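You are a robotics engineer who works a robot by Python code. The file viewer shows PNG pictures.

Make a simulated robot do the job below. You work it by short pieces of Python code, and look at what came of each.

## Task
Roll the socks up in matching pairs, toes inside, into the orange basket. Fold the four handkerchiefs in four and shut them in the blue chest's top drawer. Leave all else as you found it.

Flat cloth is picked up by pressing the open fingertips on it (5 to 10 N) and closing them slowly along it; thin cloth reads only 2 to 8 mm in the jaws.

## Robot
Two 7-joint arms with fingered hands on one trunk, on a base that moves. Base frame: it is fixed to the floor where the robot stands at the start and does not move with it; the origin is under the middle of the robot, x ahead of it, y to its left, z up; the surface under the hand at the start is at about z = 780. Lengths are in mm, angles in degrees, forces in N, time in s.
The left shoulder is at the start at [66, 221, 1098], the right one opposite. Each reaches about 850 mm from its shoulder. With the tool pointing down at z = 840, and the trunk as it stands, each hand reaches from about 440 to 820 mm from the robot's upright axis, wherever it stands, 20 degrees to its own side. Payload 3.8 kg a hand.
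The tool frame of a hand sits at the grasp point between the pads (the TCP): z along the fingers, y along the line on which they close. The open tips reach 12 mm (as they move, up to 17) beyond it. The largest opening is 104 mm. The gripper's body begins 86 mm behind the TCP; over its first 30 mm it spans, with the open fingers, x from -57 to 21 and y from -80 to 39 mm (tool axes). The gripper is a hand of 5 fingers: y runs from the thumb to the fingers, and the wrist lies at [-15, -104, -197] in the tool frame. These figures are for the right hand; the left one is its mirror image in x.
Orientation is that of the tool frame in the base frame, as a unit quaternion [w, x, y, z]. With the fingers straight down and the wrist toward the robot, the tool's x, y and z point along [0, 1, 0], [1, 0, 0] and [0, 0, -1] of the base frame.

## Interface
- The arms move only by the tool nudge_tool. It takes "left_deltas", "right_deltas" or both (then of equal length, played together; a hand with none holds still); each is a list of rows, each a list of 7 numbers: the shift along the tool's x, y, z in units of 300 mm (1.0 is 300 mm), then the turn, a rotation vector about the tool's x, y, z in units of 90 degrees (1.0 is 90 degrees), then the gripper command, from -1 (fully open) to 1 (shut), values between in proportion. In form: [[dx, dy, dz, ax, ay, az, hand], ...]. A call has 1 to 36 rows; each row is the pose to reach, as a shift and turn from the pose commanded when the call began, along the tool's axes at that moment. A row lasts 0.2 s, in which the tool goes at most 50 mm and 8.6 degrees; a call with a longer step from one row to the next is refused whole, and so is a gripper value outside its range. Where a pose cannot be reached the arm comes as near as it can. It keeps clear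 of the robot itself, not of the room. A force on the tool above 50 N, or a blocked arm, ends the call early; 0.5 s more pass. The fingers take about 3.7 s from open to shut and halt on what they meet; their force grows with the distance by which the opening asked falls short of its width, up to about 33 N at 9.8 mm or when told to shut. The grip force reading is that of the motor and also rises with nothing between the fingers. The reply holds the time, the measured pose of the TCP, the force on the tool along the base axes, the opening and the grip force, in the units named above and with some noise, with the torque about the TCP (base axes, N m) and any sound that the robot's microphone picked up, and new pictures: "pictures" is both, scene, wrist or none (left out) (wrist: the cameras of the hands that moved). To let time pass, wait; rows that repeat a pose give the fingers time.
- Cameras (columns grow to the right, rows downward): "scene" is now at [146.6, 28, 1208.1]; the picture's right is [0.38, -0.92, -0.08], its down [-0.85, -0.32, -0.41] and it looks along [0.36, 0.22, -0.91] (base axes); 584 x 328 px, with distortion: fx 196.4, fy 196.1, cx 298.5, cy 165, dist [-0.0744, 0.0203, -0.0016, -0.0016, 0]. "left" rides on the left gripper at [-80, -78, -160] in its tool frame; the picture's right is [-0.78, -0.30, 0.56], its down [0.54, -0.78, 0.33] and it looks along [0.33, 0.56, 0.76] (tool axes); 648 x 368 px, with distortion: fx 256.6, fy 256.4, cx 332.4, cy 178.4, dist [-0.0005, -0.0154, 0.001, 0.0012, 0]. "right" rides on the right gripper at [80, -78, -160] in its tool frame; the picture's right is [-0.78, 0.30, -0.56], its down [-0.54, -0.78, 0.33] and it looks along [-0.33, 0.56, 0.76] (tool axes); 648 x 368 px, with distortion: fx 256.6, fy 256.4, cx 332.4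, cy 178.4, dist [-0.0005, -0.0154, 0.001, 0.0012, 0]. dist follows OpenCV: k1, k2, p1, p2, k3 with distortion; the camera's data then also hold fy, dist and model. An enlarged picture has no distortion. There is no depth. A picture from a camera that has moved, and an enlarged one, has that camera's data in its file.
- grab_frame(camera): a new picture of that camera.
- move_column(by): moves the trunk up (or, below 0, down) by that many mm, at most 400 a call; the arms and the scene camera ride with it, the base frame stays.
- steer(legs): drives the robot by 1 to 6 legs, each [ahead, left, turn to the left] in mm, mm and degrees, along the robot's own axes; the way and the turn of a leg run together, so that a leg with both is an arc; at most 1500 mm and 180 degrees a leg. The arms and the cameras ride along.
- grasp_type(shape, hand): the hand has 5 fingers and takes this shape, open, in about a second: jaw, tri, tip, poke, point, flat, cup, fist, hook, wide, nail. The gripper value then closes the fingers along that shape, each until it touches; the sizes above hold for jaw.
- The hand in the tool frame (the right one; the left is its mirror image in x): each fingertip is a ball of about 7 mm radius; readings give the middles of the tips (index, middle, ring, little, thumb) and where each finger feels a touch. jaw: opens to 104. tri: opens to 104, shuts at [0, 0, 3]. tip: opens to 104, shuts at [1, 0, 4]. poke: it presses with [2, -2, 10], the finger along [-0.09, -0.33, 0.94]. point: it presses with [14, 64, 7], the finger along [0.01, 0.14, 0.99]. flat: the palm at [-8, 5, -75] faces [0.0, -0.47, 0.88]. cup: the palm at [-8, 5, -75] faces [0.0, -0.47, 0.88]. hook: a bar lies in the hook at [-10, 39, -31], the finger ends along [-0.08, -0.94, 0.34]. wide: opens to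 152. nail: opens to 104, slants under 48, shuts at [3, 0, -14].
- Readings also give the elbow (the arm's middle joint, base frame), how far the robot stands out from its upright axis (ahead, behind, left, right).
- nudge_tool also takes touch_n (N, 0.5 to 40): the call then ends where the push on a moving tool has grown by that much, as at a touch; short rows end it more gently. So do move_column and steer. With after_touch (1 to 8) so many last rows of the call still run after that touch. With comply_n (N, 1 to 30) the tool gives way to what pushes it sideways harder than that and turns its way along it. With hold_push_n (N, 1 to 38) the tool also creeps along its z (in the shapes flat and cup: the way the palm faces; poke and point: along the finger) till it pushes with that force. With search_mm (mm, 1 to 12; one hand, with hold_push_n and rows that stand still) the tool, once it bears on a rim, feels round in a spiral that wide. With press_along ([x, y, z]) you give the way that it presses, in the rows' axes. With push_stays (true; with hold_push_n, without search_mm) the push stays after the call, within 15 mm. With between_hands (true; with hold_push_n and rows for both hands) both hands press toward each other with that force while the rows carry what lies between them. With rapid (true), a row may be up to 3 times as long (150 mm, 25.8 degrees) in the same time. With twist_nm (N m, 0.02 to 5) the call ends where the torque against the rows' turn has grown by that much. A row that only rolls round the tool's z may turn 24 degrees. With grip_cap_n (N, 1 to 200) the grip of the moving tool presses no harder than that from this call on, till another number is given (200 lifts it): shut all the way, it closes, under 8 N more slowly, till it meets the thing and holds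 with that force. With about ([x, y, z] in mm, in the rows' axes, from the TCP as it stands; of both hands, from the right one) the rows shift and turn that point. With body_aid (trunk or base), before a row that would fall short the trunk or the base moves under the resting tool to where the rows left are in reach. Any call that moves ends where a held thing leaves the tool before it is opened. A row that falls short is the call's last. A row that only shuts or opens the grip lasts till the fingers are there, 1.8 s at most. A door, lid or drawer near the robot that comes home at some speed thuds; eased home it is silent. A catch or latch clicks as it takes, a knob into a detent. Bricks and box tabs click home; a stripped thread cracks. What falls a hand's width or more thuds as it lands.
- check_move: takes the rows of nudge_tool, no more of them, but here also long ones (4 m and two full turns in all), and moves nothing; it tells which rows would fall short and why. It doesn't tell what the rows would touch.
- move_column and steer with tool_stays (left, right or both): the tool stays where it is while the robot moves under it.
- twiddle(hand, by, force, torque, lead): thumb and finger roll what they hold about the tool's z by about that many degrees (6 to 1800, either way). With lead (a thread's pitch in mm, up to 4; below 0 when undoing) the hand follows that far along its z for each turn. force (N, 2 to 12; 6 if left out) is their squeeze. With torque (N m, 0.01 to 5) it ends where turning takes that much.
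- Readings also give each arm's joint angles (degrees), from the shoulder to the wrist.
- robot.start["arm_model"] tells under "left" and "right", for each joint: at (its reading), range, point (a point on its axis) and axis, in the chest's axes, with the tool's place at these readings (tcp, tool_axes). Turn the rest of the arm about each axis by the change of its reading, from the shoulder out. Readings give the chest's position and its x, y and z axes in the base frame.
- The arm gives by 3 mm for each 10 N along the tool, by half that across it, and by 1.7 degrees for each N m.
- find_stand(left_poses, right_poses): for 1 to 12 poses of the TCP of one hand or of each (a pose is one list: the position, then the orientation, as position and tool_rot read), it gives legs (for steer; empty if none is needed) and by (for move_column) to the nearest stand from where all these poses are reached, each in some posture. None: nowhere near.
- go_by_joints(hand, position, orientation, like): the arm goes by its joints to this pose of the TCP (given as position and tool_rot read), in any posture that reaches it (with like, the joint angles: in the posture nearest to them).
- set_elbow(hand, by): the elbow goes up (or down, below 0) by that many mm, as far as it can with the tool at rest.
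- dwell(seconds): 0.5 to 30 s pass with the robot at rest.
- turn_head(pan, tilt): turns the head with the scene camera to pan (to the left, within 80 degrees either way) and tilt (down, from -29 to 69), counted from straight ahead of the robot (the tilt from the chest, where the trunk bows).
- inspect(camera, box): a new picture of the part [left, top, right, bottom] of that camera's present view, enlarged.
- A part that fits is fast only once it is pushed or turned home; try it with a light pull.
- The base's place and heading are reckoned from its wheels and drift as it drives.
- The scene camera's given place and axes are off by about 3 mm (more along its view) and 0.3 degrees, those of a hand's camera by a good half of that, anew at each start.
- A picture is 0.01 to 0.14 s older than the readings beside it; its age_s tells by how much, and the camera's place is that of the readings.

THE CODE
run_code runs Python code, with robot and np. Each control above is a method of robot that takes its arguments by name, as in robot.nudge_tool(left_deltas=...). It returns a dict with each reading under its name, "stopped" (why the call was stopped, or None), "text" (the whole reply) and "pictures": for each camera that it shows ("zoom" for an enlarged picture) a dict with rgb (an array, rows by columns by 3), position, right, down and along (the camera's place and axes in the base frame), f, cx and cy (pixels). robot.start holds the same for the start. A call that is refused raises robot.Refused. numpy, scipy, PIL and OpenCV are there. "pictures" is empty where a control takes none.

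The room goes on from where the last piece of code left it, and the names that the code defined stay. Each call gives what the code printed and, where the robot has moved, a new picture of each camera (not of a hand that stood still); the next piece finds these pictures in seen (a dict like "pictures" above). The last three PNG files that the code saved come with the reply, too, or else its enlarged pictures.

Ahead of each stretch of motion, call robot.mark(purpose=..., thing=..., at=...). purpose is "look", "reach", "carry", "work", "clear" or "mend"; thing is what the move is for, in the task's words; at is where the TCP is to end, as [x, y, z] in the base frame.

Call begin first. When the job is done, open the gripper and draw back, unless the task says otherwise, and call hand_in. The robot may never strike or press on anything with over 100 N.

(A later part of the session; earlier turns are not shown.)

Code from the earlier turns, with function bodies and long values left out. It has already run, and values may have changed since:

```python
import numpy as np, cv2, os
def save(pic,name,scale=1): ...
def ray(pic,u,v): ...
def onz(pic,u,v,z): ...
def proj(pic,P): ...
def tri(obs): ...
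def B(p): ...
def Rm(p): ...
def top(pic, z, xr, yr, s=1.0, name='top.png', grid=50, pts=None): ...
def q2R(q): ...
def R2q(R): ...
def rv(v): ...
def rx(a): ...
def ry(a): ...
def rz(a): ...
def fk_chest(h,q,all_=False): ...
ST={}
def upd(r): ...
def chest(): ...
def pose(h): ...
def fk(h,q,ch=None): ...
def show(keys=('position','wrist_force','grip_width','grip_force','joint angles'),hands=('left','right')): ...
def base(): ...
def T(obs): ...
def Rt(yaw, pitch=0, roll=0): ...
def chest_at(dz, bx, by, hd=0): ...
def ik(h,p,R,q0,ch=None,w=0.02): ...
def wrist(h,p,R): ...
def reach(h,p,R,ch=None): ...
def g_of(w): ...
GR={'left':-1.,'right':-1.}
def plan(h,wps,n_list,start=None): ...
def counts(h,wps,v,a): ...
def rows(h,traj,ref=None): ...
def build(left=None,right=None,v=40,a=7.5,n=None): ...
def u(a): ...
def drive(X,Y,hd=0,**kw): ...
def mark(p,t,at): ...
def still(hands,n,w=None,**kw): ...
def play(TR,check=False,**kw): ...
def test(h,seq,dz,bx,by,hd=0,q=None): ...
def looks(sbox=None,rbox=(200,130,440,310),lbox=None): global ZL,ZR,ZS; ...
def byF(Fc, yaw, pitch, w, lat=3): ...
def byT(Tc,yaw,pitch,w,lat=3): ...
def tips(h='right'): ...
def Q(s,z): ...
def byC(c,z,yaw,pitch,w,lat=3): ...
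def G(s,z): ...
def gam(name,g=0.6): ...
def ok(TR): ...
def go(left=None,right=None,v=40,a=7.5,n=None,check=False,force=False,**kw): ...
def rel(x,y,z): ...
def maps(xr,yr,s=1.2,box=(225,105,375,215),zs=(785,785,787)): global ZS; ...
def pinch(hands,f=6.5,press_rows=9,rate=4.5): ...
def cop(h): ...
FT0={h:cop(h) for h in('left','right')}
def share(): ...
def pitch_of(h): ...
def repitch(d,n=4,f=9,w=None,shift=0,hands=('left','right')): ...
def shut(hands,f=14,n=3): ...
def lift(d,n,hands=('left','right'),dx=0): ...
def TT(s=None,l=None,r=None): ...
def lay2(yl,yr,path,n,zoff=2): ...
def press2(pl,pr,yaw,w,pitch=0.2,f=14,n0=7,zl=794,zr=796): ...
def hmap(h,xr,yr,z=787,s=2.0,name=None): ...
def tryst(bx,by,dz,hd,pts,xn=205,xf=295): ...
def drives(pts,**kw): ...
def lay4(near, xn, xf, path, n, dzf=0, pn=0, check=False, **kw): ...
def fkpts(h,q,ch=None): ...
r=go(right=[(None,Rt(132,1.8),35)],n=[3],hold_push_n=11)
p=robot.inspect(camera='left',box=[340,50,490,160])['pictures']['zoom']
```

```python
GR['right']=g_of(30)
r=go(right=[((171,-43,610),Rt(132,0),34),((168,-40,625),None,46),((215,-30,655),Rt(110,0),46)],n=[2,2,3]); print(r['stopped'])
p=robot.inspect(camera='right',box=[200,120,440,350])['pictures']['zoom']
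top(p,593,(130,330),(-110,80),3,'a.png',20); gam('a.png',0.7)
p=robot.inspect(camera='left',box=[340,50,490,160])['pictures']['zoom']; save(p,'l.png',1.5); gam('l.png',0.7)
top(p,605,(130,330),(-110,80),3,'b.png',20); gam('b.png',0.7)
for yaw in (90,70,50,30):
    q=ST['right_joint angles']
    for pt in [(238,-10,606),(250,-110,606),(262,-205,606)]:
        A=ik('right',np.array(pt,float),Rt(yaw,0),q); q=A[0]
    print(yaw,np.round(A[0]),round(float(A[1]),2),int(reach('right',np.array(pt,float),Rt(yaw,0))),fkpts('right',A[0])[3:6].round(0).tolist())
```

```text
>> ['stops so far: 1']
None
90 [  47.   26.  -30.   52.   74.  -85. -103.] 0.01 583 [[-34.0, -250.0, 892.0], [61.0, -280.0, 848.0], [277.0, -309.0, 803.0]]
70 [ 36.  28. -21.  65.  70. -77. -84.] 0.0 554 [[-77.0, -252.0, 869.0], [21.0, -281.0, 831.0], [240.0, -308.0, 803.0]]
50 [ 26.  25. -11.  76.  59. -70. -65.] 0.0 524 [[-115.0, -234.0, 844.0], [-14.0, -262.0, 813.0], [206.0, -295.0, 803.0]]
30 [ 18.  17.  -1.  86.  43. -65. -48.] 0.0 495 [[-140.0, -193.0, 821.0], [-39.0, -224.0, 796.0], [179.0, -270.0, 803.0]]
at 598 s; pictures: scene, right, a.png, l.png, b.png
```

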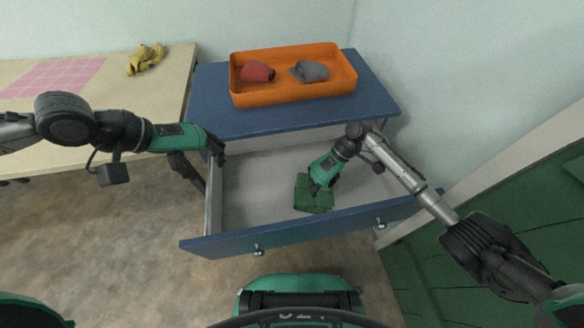

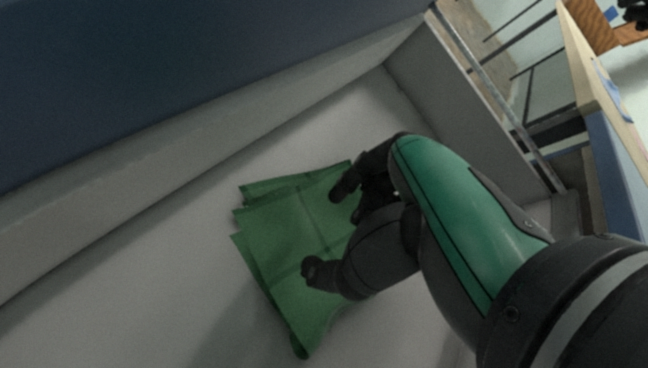

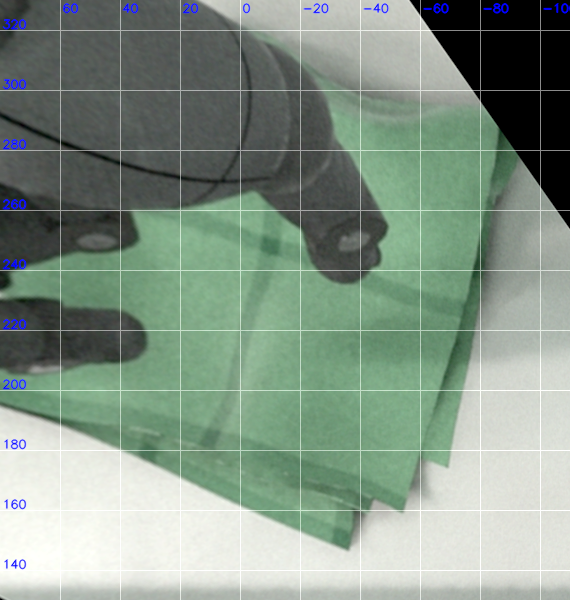

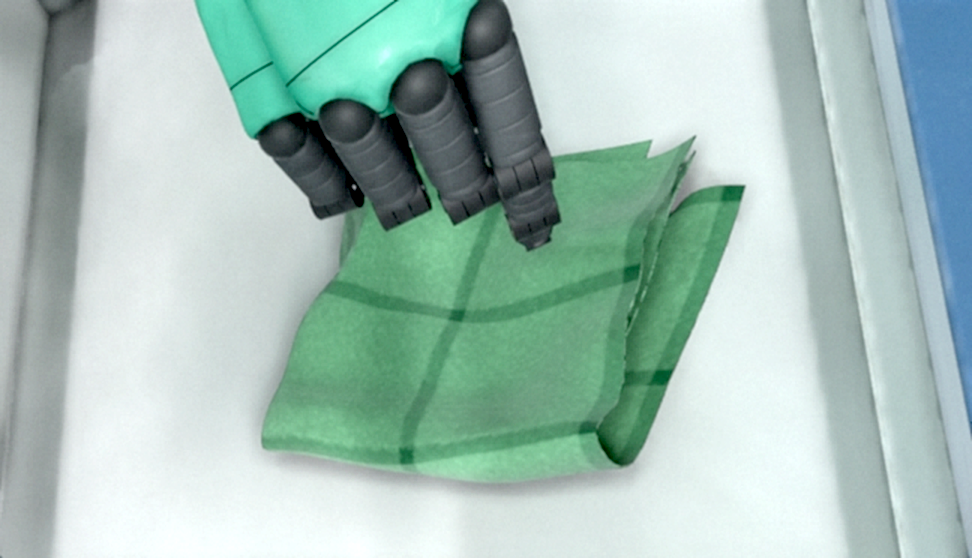

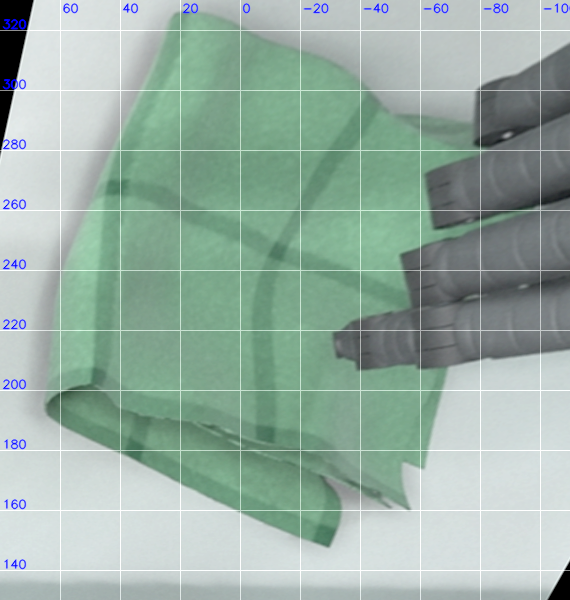

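```python
r=go(right=[((172,-45,622),Rt(132,1.6),35),((172,-45,603),None,35)],n=[4,3])
r=still(['right'],4,hold_push_n=10); print(r['stopped']); share(); print(tips('right')[[0,4]], ST['right_grip_width'])
t=tips('right'); dd=np.linalg.norm(t[0]-t[4]); print(dd)
if dd>34:
    r=still(['right'],4,w=24,hold_push_n=9); print(r['stopped']); share(); t=tips('right'); print(t[[0,4]],np.linalg.norm(t[0]-t[4]), ST['right_grip_width'])
p=robot.inspect(camera='right',box=[220,120,420,310])['pictures']['zoom']; save(p,'r.png',1.5); gam('r.png',0.7)
top(p,592,(130,260),(-110,30),4,'a.png',20); gam('a.png',0.7)
```

```text
>> ['right_touch: [[3.0, 25.7, 12.6], -, -, -, -]', 'stops so far: 1']
  >> ['right_touch: [[2.8, 24.7, 11.9], -, -, -, -]', 'stops so far: 1']
None
right [172.  -44.6 602.8] Fz 11.6 CoP tool x,y [ 4.1 25.3] tips z [597.9 649.7 658.3 600.7]
[[156.6 -27.5 597.9]
 [189.5 -62.9 600.7]] 35.0
48.4269553038388
  >> ['right_touch: [[2.8, 18.3, 12.0], -, -, -, -]', 'stops so far: 1']
None
right [172.4 -44.  602.1] Fz 5.7 CoP tool x,y [ 0.2 25.9] tips z [599.  650.2 658.6 601.6]
[[160.5 -31.3 599. ]
 [183.7 -56.6 601.6]] 34.43776996264423 26.9
at 603 s; pictures: scene, right, r.png, a.png
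```

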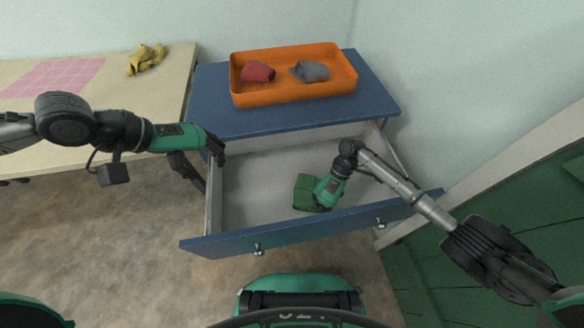

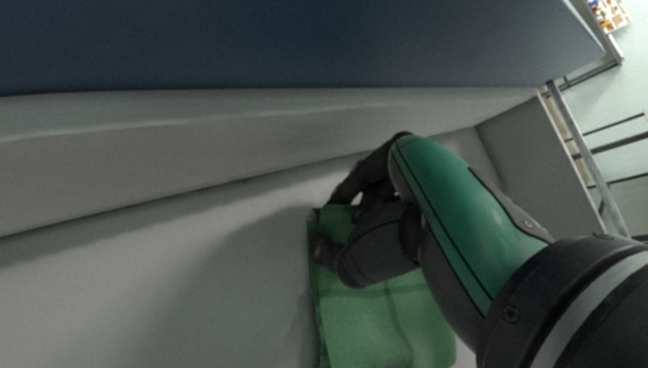

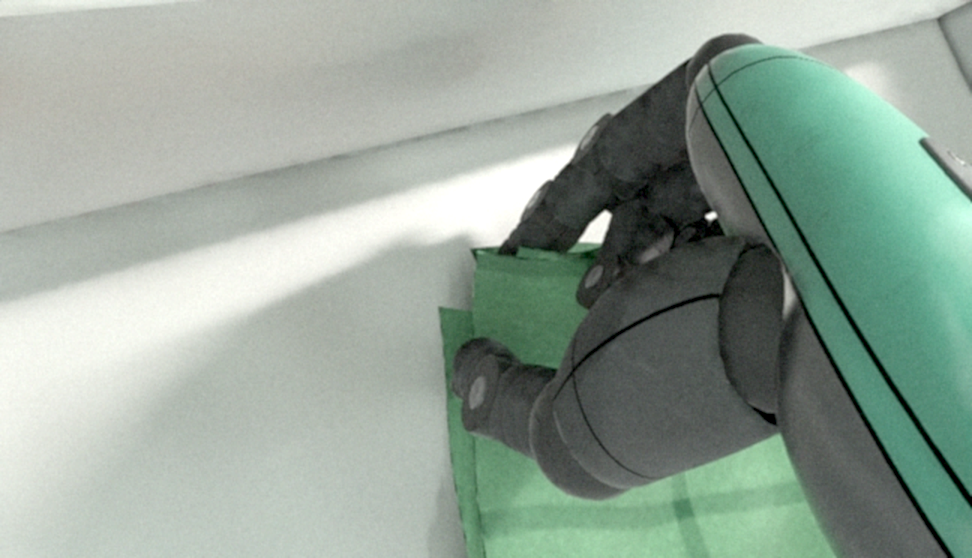

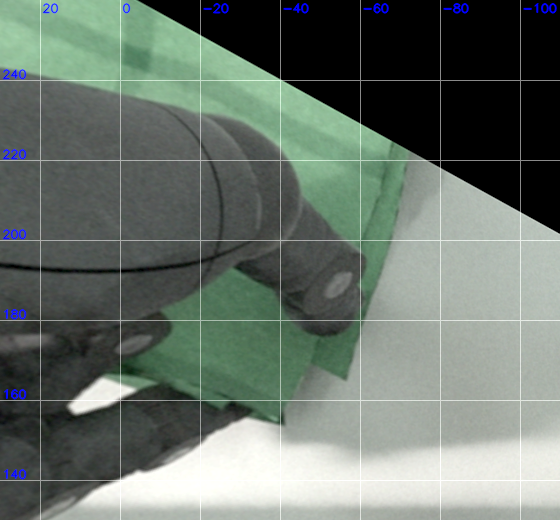

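```python
r=go(right=[((172,-44,611),None,None),((166,-38,618),None,None),((170,-38,650),None,None)],n=[2,1,2]); print(r['stopped'])
mark('carry','green handkerchief: slide to the right end of the drawer',(262,-195,606))
r=go(right=[((240,0,650),Rt(70,0),46)],n=[9]); print(r['stopped']); show(hands=('right',)); FT0['right']=cop('right')
p=robot.inspect(camera='right',box=[160,80,440,350])['pictures']['zoom']
top(p,594,(130,340),(-120,90),3,'a.png',20); gam('a.png',0.7)
p=robot.inspect(camera='left',box=[340,50,490,160])['pictures']['zoom']; save(p,'l.png',1.5); gam('l.png',0.7)
```

```text
>> ['stops so far: 1', 'stopped in row 5 (right hand): the held thing left the tool; the commanded pose is now the measured one']
stopped in row 5 (right hand): the held thing left the tool; the commanded pose is now the measured one
  >> ['stops so far: 1']
None
t 607.0 stopped None base [-199.7  131.7  -12.1] chest [-173.6  124.7 1104.5] tilt 11.5 travel [-180.0, 277.0]
right [240.    0.4 650.6] z [-0.01, -0.0, -1.0] y [0.35, 0.94, -0.0] F [0.4 0.7 0.6] w 44.8 gf 0.1 q [29.5, 20.4, -34.1, 92.6, 55.2, -72.6, -51.8]
at 607 s; pictures: scene, right, a.png, l.png
```

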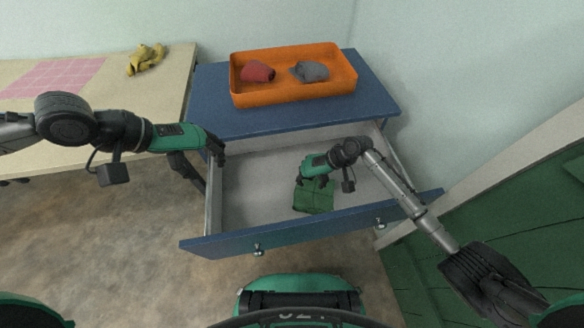

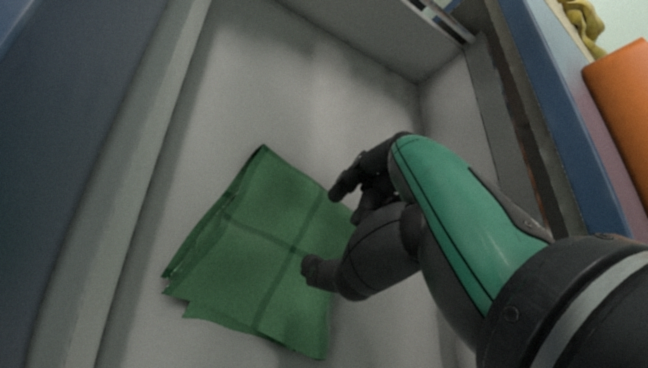

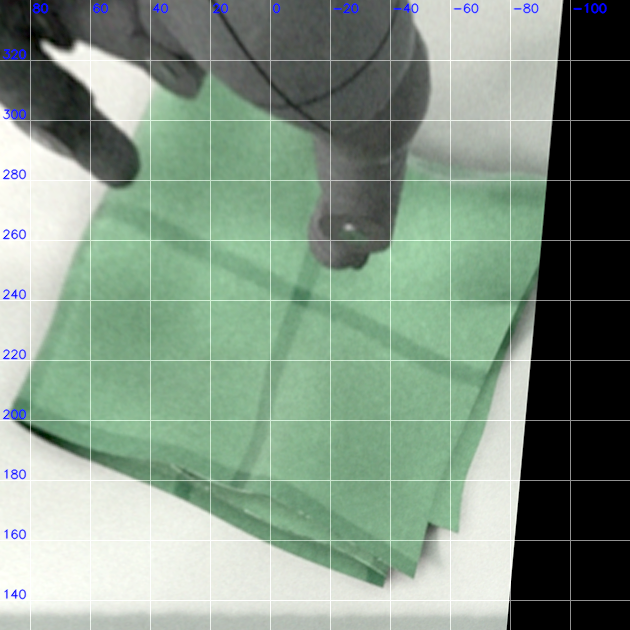

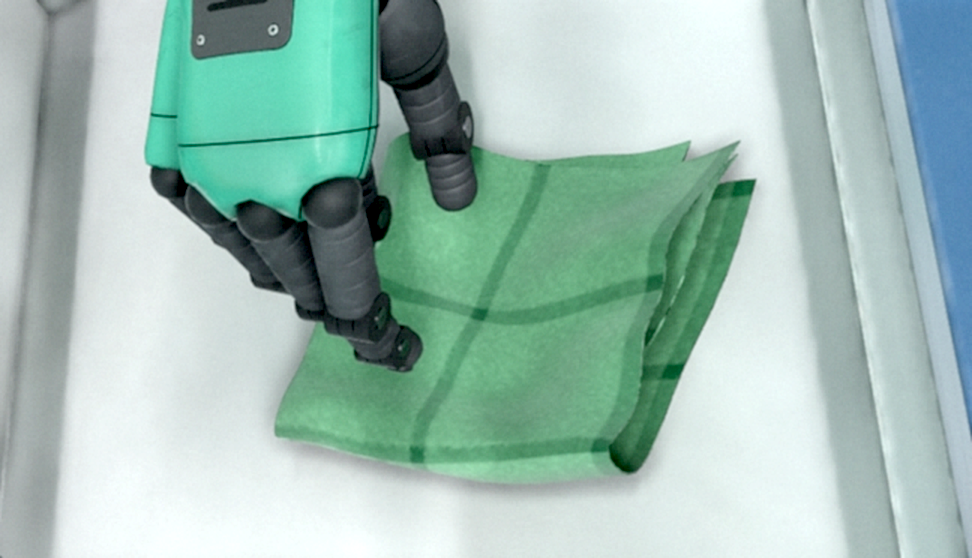

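```python
r=go(right=[((238,-5,625),Rt(68,0),16),((238,-5,607),None,16)],n=[5,3]); print(r['stopped'])
r=still(['right'],2,hold_push_n=3); print(r['stopped']); show(hands=('right',))
z=pose('right')[0][2]
r=go(right=[((255,-192,z),Rt(86,0),16)],n=[10],hold_push_n=3); print(r['stopped']); show(hands=('right',)); print(Rm(np.array(ST['right_elbow'])))
```

```text
>> ['stops so far: 1']
None
  >> ['stops so far: 1']
None
t 610.0 stopped None base [-199.7  131.7  -12.1] chest [-173.7  124.8 1104.6] tilt 11.5 travel [-180.0, 277.0]
right [238.5  -5.1 605. ] z [0.01, -0.0, -1.0] y [0.37, 0.93, 0.0] F [0.2 0.7 2.8] w 15.3 gf 0.0 q [27.3, 19.6, -34.6, 86.7, 54.7, -66.1, -56.4]
  >> ['stops so far: 1']
None
t 612.5 stopped None base [-199.7  131.7  -12.1] chest [-173.8  124.9 1104.5] tilt 11.5 travel [-180.0, 277.0]
right [ 254.9 -192.2  603.7] z [0.0, 0.01, -1.0] y [0.07, 1.0, 0.01] F [0.6 1.6 3.3] w 16.8 gf 0.0 q [42.2, 27.5, -28.4, 58.5, 74.9, -82.6, -97.2]
[ -53.2 -252.5  882.1]
at 612 s; pictures: scene, right
```

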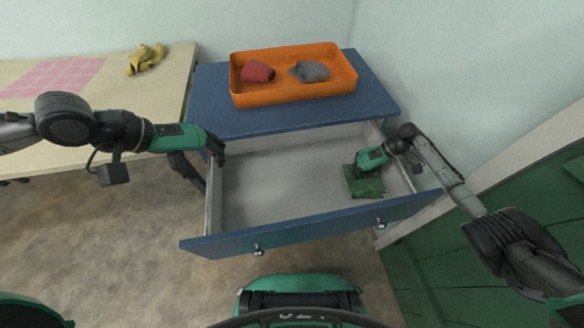

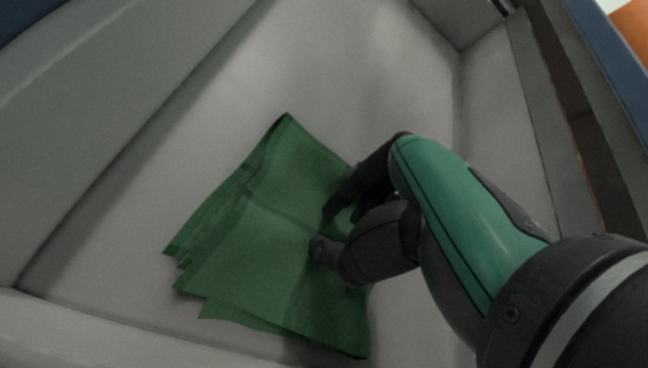

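```python
mark('clear','green handkerchief',(300,-60,880))
r=go(right=[((255,-192,640),None,None)],n=[3]); print(r['stopped'])
r=go(right=[((265,-150,760),Rt(84,0),50),((285,-70,875),Rt(78,0),50)],left=[((320,190,865),Rt(-85,0),50),((410,100,875),Rt(-102,0),50)],n=[4,4]); print(r['stopped'])
r=robot.grasp_type(shape='jaw',hand='right'); upd(r); GR['right']=-1
show()
S=robot.inspect(camera='scene',box=[320,135,420,215])['pictures']['zoom']; save(S,'s.png',1.7); gam('s.png',0.7)
p=robot.grab_frame(camera='right')['pictures']['right']
top(p,596,(130,400),(-310,-80),2.5,'a.png',50); gam('a.png',0.7)
```

```text
>> ['stops so far: 1']
None
  >> ['stops so far: 1']
None
t 617.9 stopped None base [-199.7  131.7  -12.1] chest [-173.4  124.5 1104.5] tilt 11.5 travel [-180.0, 277.0]
left [410.2 100.6 874.3] z [-0.0, -0.0, -1.0] y [-0.21, -0.98, 0.0] F [-0.5 -0.5  0.5] w 48.4 gf 0.0 q [74.0, 23.9, -43.1, 66.4, 84.2, -89.7, -59.0]
right [285.3 -69.8 874.1] z [-0.0, -0.01, -1.0] y [0.2, 0.98, -0.01] F [0.3 0.6 0.4] w 97.1 gf 0.1 q [55.5, 24.8, -27.4, 94.0, 74.7, -98.9, -47.7]
at 618 s; pictures: scene, right, left, s.png, a.png
```

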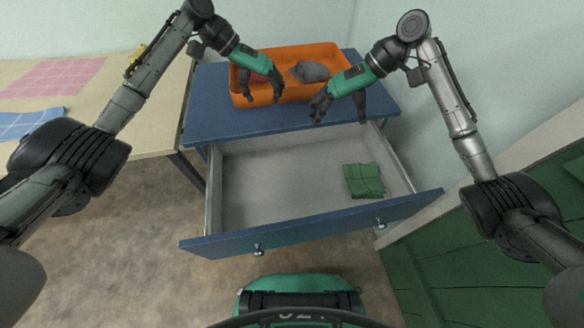

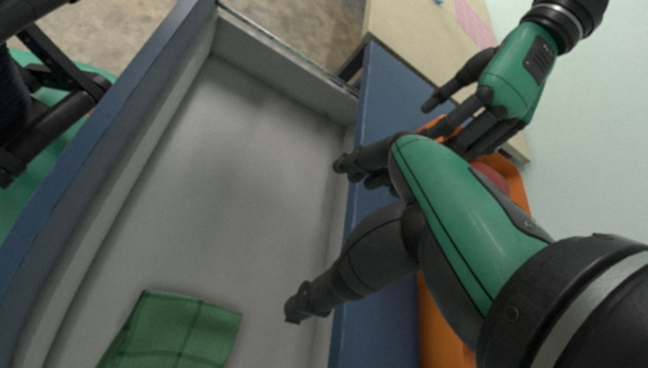

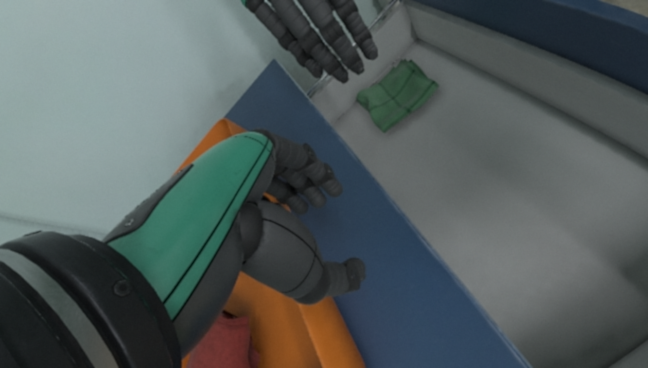

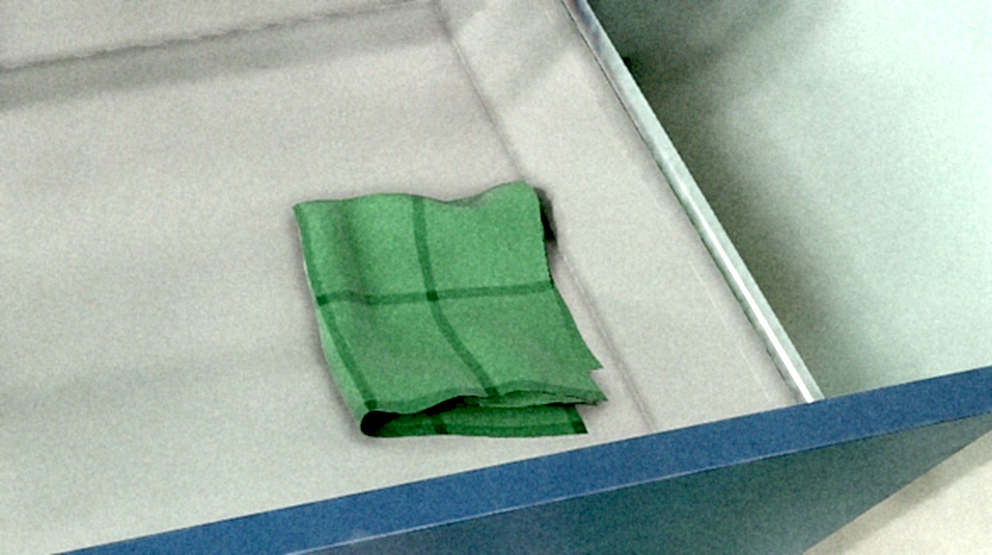

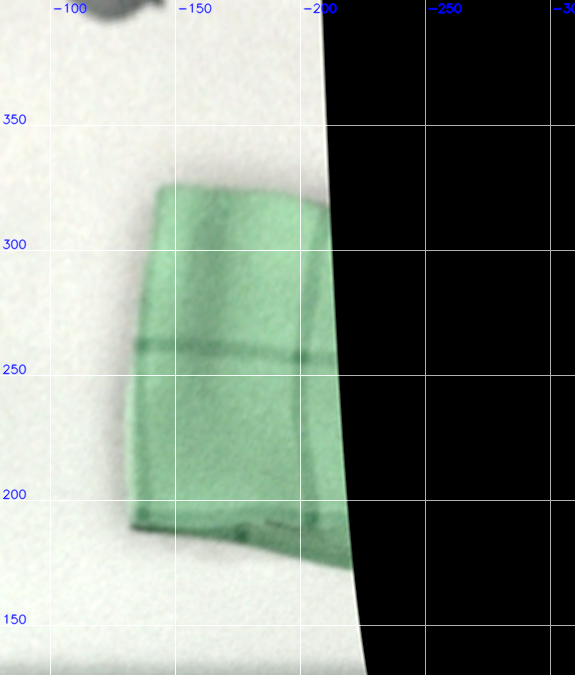

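```python
mark('reach','blue handkerchief: both ends of the middle stripe',(525,905,797))
r=drives([(-205,610,0),(10,905,0)]); print(r['stopped']); show()
maps((460,680),(740,1070),s=1.4,box=(225,95,375,205))
```

```text
None
t 623.7 stopped None base [  5.8 901.2   0.2] chest [  36.2  900.  1104.4] tilt 11.5 travel [-180.0, 277.0]
left [ 610.8 1004.9  875. ] z [0.0, -0.0, -1.0] y [0.01, -1.0, 0.0] F [-0.1 -0.7  0.5] w 48.4 gf 0.0 q [74.0, 23.9, -43.1, 66.4, 84.2, -89.7, -59.0]
right [526.5 811.3 875.1] z [0.0, -0.0, -1.0] y [-0.02, 1.0, -0.0] F [0.3 0.8 0.4] w 98.1 gf 0.0 q [55.5, 24.8, -27.4, 94.0, 74.7, -98.9, -47.7]
at 624 s; pictures: scene, right, left, a.png
```

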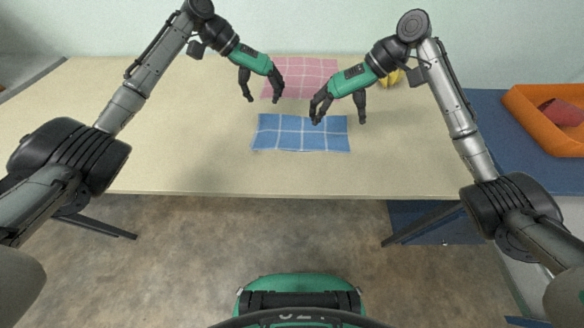

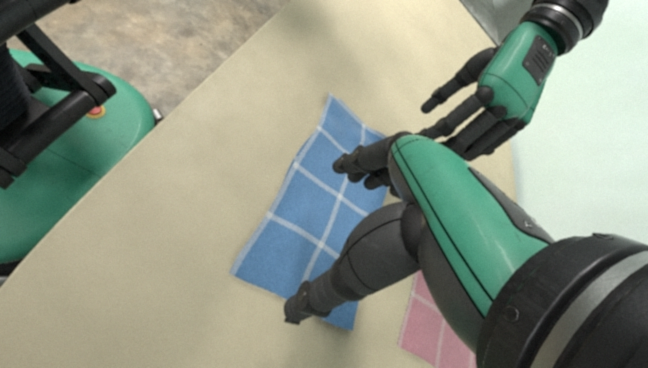

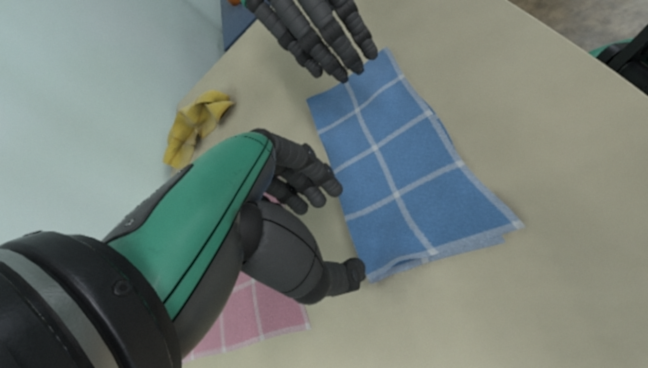

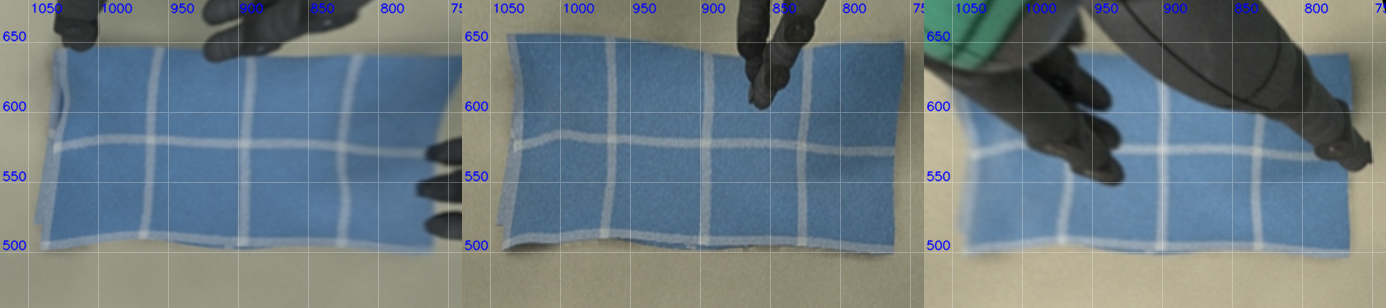

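```python
def press4(near,pn,pf,w=50,f=13,n0=9,pitch=0.3,yaw=0):
    far='right' if near=='left' else 'left'; yw={'left':-90+yaw,'right':90+yaw}; zz={'left':795,'right':797}
    P={near:pn,far:pf}
    r=go(n=[n0],**{h:[((P[h][0],P[h][1],zz[h]+24),Rt(yw[h],pitch),w)] for h in P}); print(r['stopped'])
    for h in P: FT0[h]=cop(h)
    r=go(n=[3],**{h:[((P[h][0],P[h][1],zz[h]),None,w)] for h in P}); print(r['stopped'])
    r=still(['left','right'],4,hold_push_n=f); print(r['stopped']); share(); return r
press4('right',(526,901),(621,895),n0=10)
show()
looks((240,100,360,180),rbox=(200,100,440,320),lbox=(200,100,440,320))
```

```text
>> ['stops so far: 1']
None
  >> ['stops so far: 1']
None
  >> ['stops so far: 1']
None
left [620.  893.9 794.7] Fz 12.3 CoP tool x,y [-3.5 30.6] tips z [791.2 791.5 795.3 791.8]
right [525.2 901.8 796.8] Fz 11.7 CoP tool x,y [ 1.  15.7] tips z [793.6 792.5 797.2 793.8]
t 628.7 stopped None base [  5.7 901.1   0.2] chest [  34.2  901.3 1104.5] tilt 11.4 travel [-180.0, 277.0]
left [620.  893.9 794.7] z [0.0, -0.01, -1.0] y [-0.0, -1.0, 0.01] F [-0.8  1.6 12.8] w 49.8 gf 0.0 q [72.8, 7.4, -48.2, 50.7, 77.2, -78.4, -62.7]
right [525.2 901.8 796.8] z [0.0, 0.0, -1.0] y [0.0, 1.0, 0.0] F [ 1.9 -0.4 12.2] w 49.7 gf 0.0 q [52.0, 15.9, -36.5, 87.6, 65.1, -87.0, -47.5]
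at 629 s; pictures: scene, right, left, s.png, r.png, l.png
```

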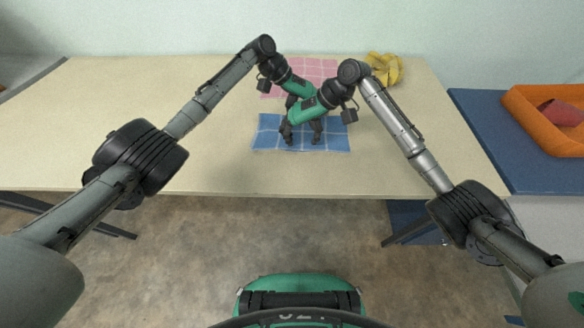

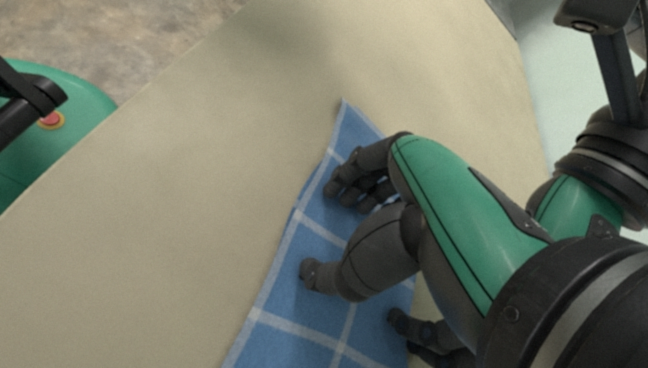

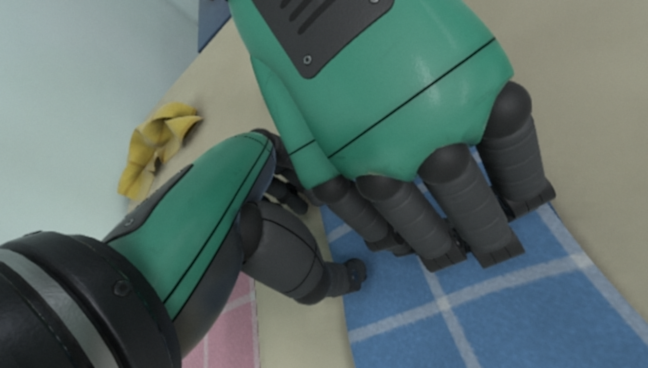

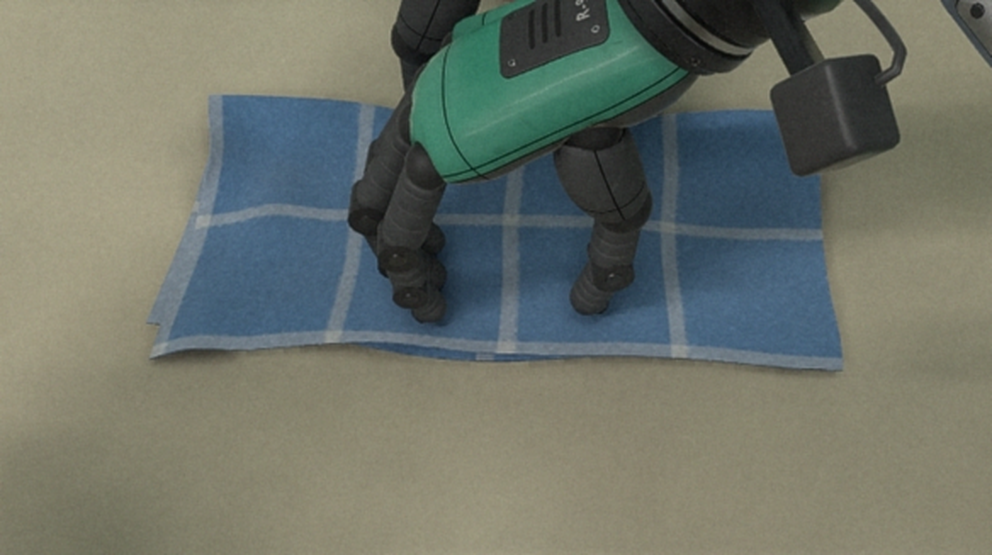

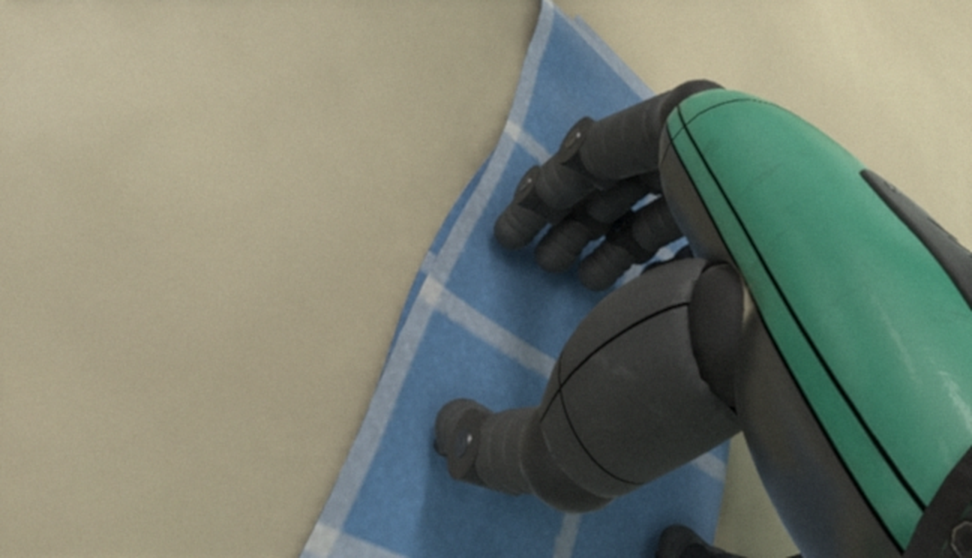

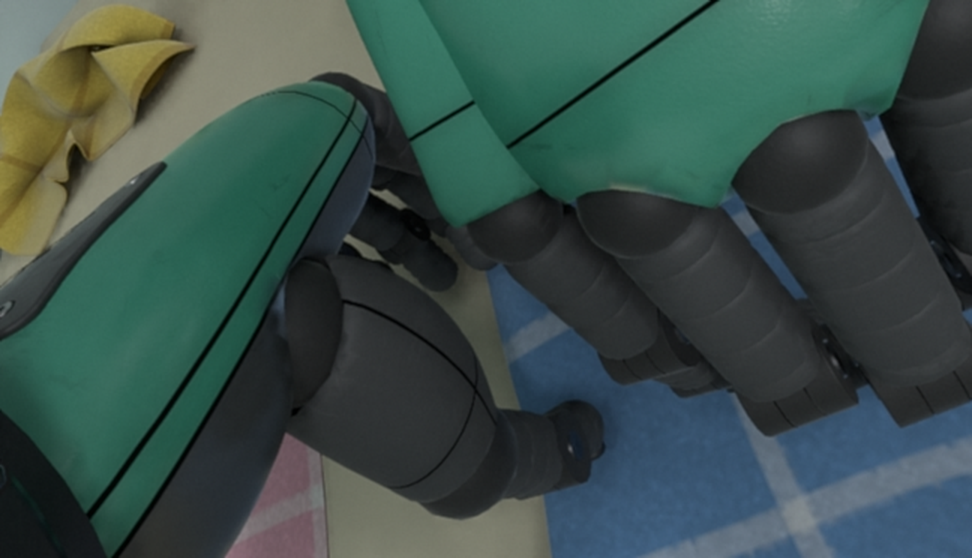

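```python
mark('work','blue handkerchief: second fold',(526,901,950))
r=go(left=[(None,Rt(-90,-1.3),None)],right=[(None,Rt(90,-0.3),None)],n=[2],hold_push_n=14); print(r['stopped']); share()
```

```text
>> ['stops so far: 1']
None
left [619.8 894.  794.7] Fz 13.8 CoP tool x,y [ 3.4 -9.6] tips z [791.5 791.7 795.5 791.2]
right [524.9 900.9 796.9] Fz 13.1 CoP tool x,y [-0.5  1.4] tips z [792.6 793.2 797.3 793.8]
at 630 s; pictures: scene
```

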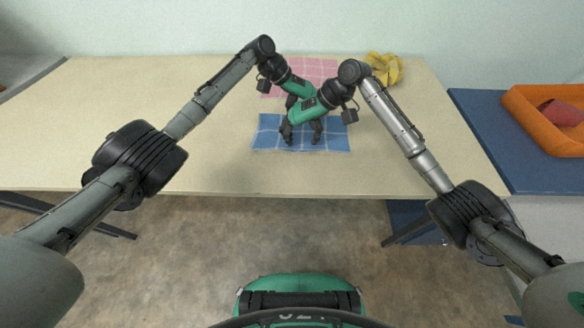

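```python
r=shut(['left','right'],f=14)
show(); print(tips('left')); print(tips('right'))
looks((250,105,350,172),rbox=(200,100,440,320),lbox=(200,100,440,320))
```

```text
>> ['stops so far: 1']
  shut [('left', 0.0, 32.5, 14.2, np.float64(795.1)), ('right', 0.0, 32.9, 15.5, np.float64(797.2))] 633.3
t 633.3 stopped None base [  5.7 901.1   0.2] chest [  33.7  900.8 1104.4] tilt 11.3 travel [-180.0, 277.0]
left [620.3 892.6 795.1] z [0.0, -0.01, -1.0] y [0.01, -1.0, 0.01] F [-0.5 -1.5 14.2] w 0.0 gf 32.5 q [72.6, 7.4, -47.9, 50.8, 77.3, -78.0, -62.4]
right [525.7 900.3 797.2] z [0.01, -0.0, -1.0] y [0.0, 1.0, -0.0] F [ 1.7 -1.9 15.5] w 0.0 gf 32.9 q [52.2, 15.9, -36.7, 87.5, 64.9, -87.2, -47.5]
[[613.9 890.2 791.6]
 [630.3 891.4 791.5]
 [648.5 892.6 795.1]
 [663.6 891.2 807.7]
 [621.6 903.4 794.3]]
[[519.4 900.4 794.8]
 [537.  901.4 793.6]
 [552.4 900.5 796. ]
 [568.6 902.  808.9]
 [525.7 886.3 794.1]]
at 634 s; pictures: scene, right, left, s.png, r.png, l.png
```

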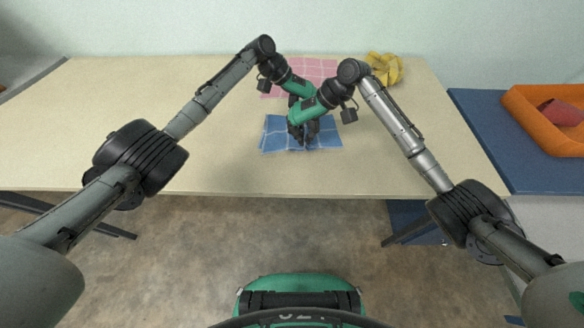

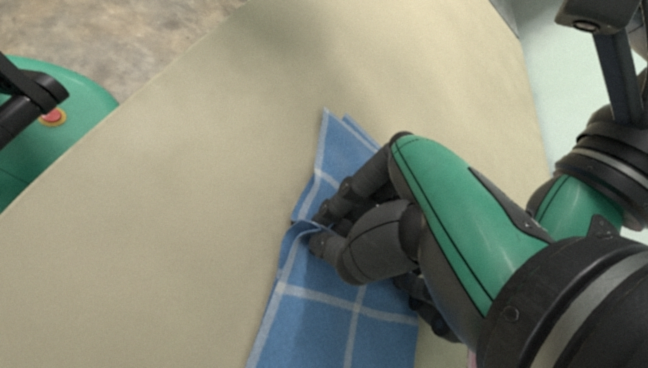

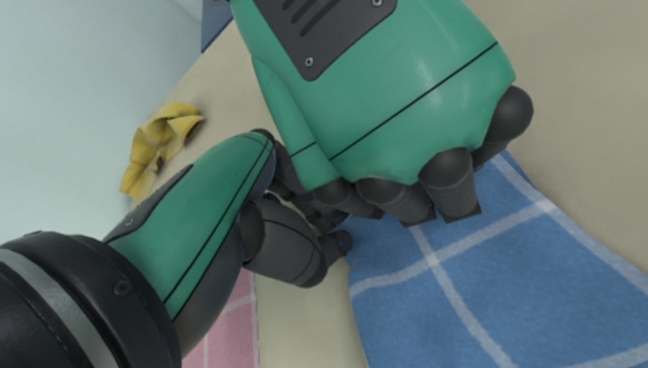

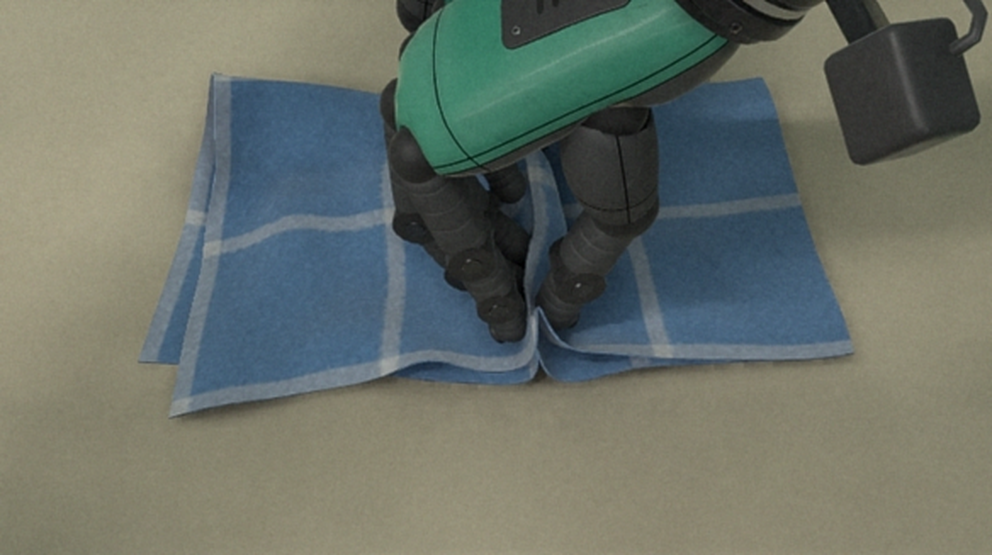

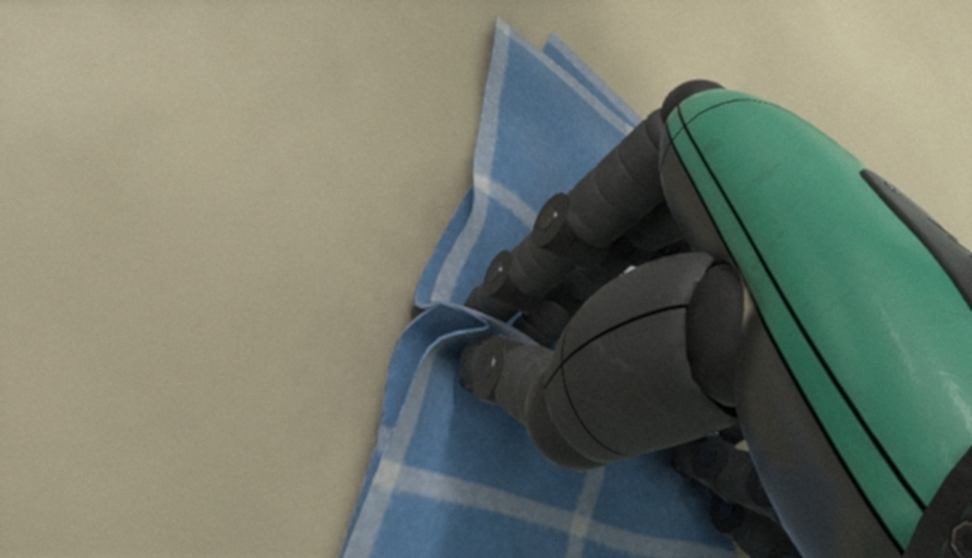

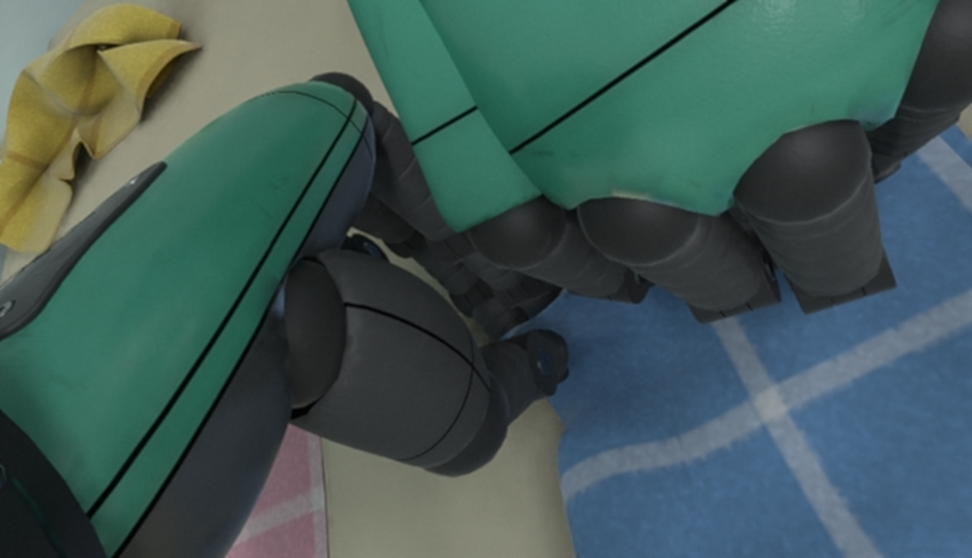

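```python
r=go(left=[((619.5,894,845),Rt(-90,0),0),((603,894,945),None,0)],right=[((526,900,847),Rt(90,0),0),((510,900,947),None,0)],n=[5,6]); print(r['stopped']); show()
looks((245,50,355,175),rbox=(100,100,420,368),lbox=(250,100,560,368))
```

```text
>> ['stops so far: 1']
None
t 636.3 stopped None base [  5.7 901.1   0.2] chest [  37.   901.1 1104.4] tilt 11.5 travel [-180.0, 277.0]
left [604.9 895.5 935.2] z [-0.01, 0.0, -1.0] y [-0.0, -1.0, 0.0] F [-1.8  0.2  1. ] w 0.0 gf 33.0 q [81.5, 9.6, -43.5, 61.7, 79.2, -91.4, -49.1]
right [512.1 900.  938.9] z [-0.01, -0.0, -1.0] y [-0.01, 1.0, -0.0] F [1.6 0.8 0.6] w 0.0 gf 32.6 q [64.5, 14.0, -32.0, 93.6, 72.0, -101.3, -34.4]
at 638 s; pictures: scene, right, left, s.png, r.png, l.png
```

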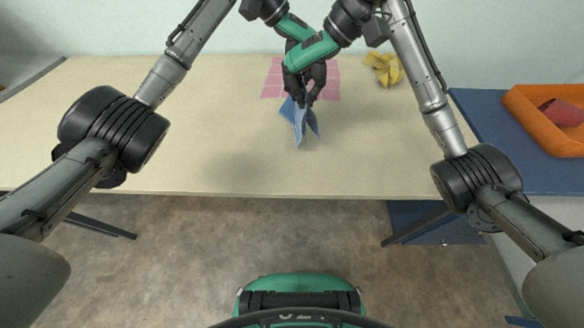

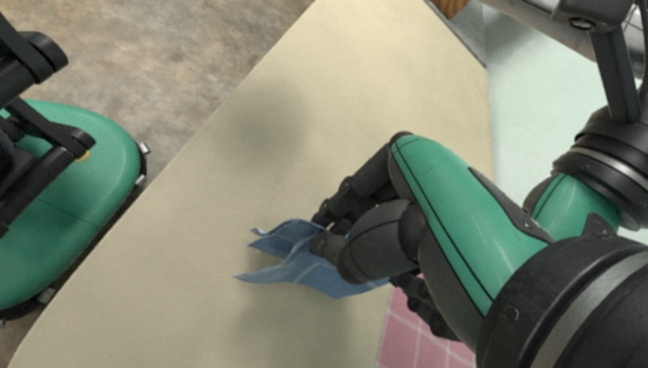

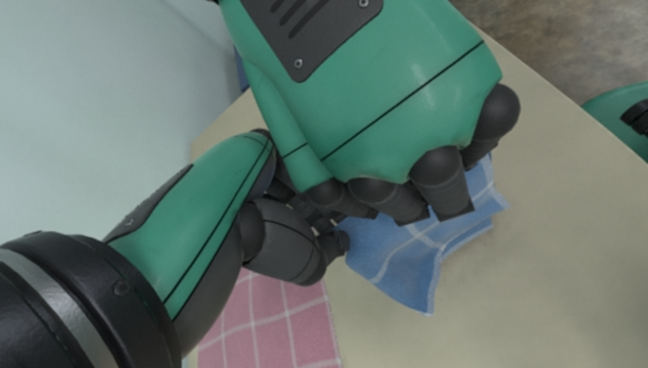

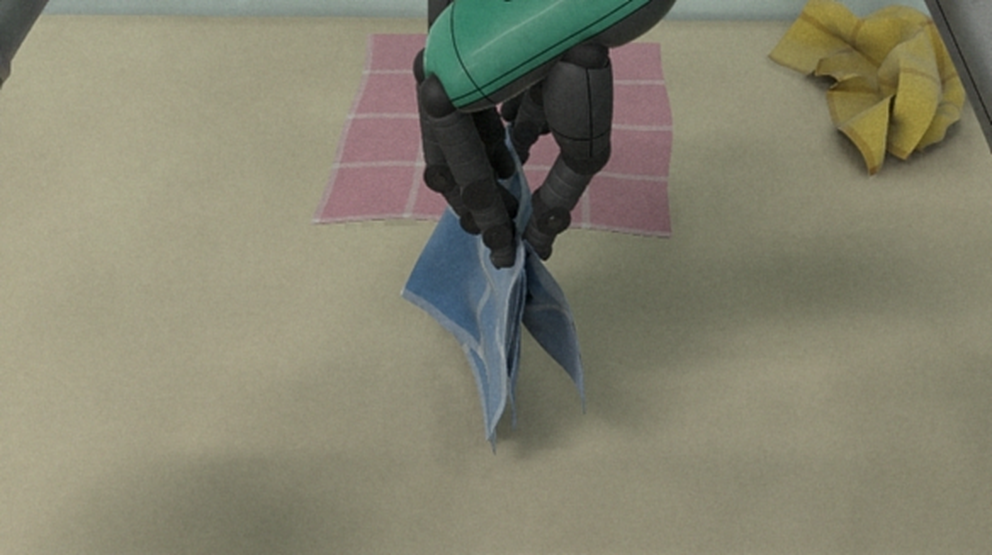

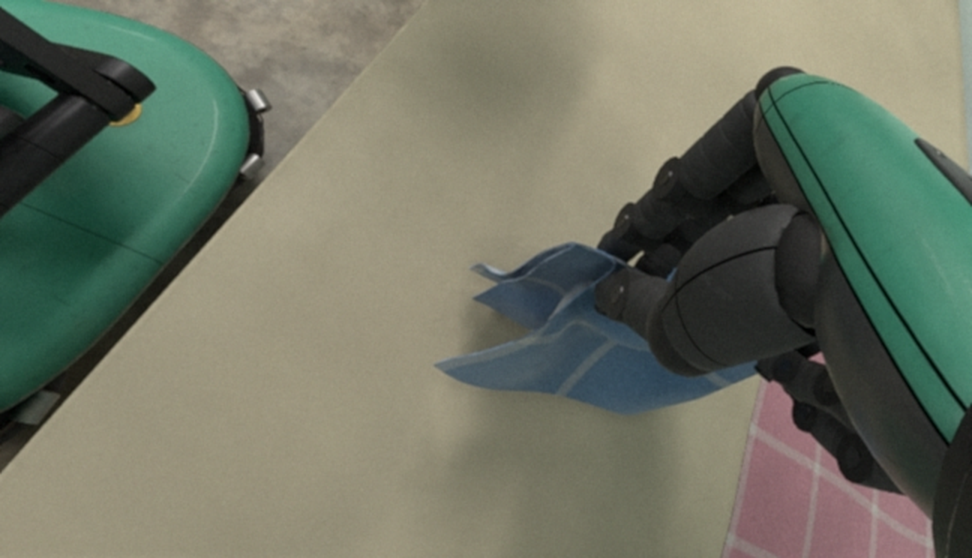

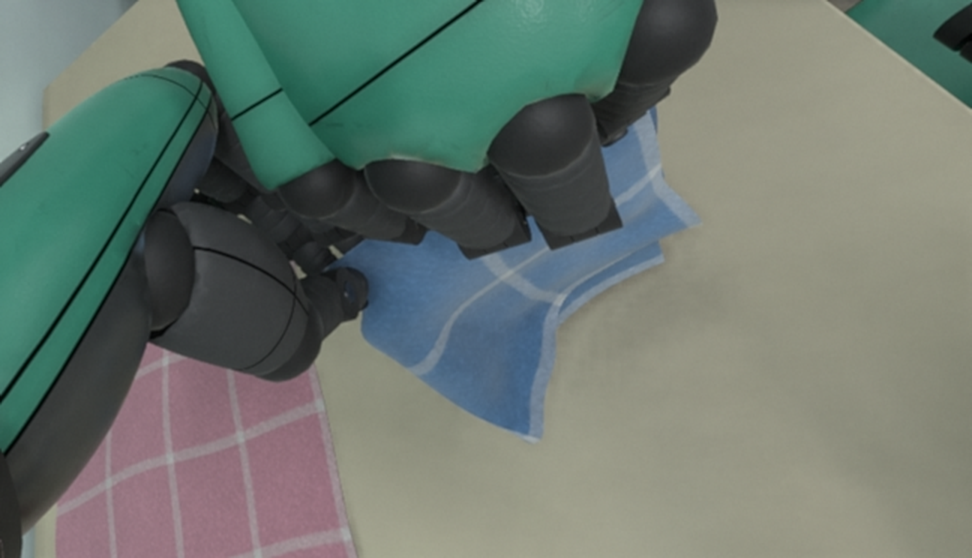

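```python
print('outer left',TT(s=(494,452),l=(699,222),r=(472,266)))
print('inner left',TT(s=(514,425),l=(663,260),r=(474,298)))
print('right',TT(s=(584,412),r=(434,366)))
print('Ml',TT(s=(402,293),l=(538,440)))
print('Mr',TT(s=(530,325),r=(630,414)),TT(s=(565,300),r=(630,414)))
p=robot.inspect(camera='scene',box=[270,85,335,155])['pictures']['zoom']; save(p,'s.png',2.2); gam('s.png',0.7)
```

```text
outer left (array([487.6, 907.4, 806.6]), [4.7, 2.4, 3.0])
inner left (array([507.6, 901.4, 795.5]), [13.6, 14.2, 9.7])
right (array([485.8, 852.1, 846.6]), [0.1, 0.1])
Ml (array([597.2, 965. , 832.3]), [1.4, 1.4])
Mr (array([629. , 879.7, 776.7]), [2.8, 2.8]) (array([585.1, 863.9, 844.5]), [6.7, 6.7])
at 641 s; pictures: s.png
```

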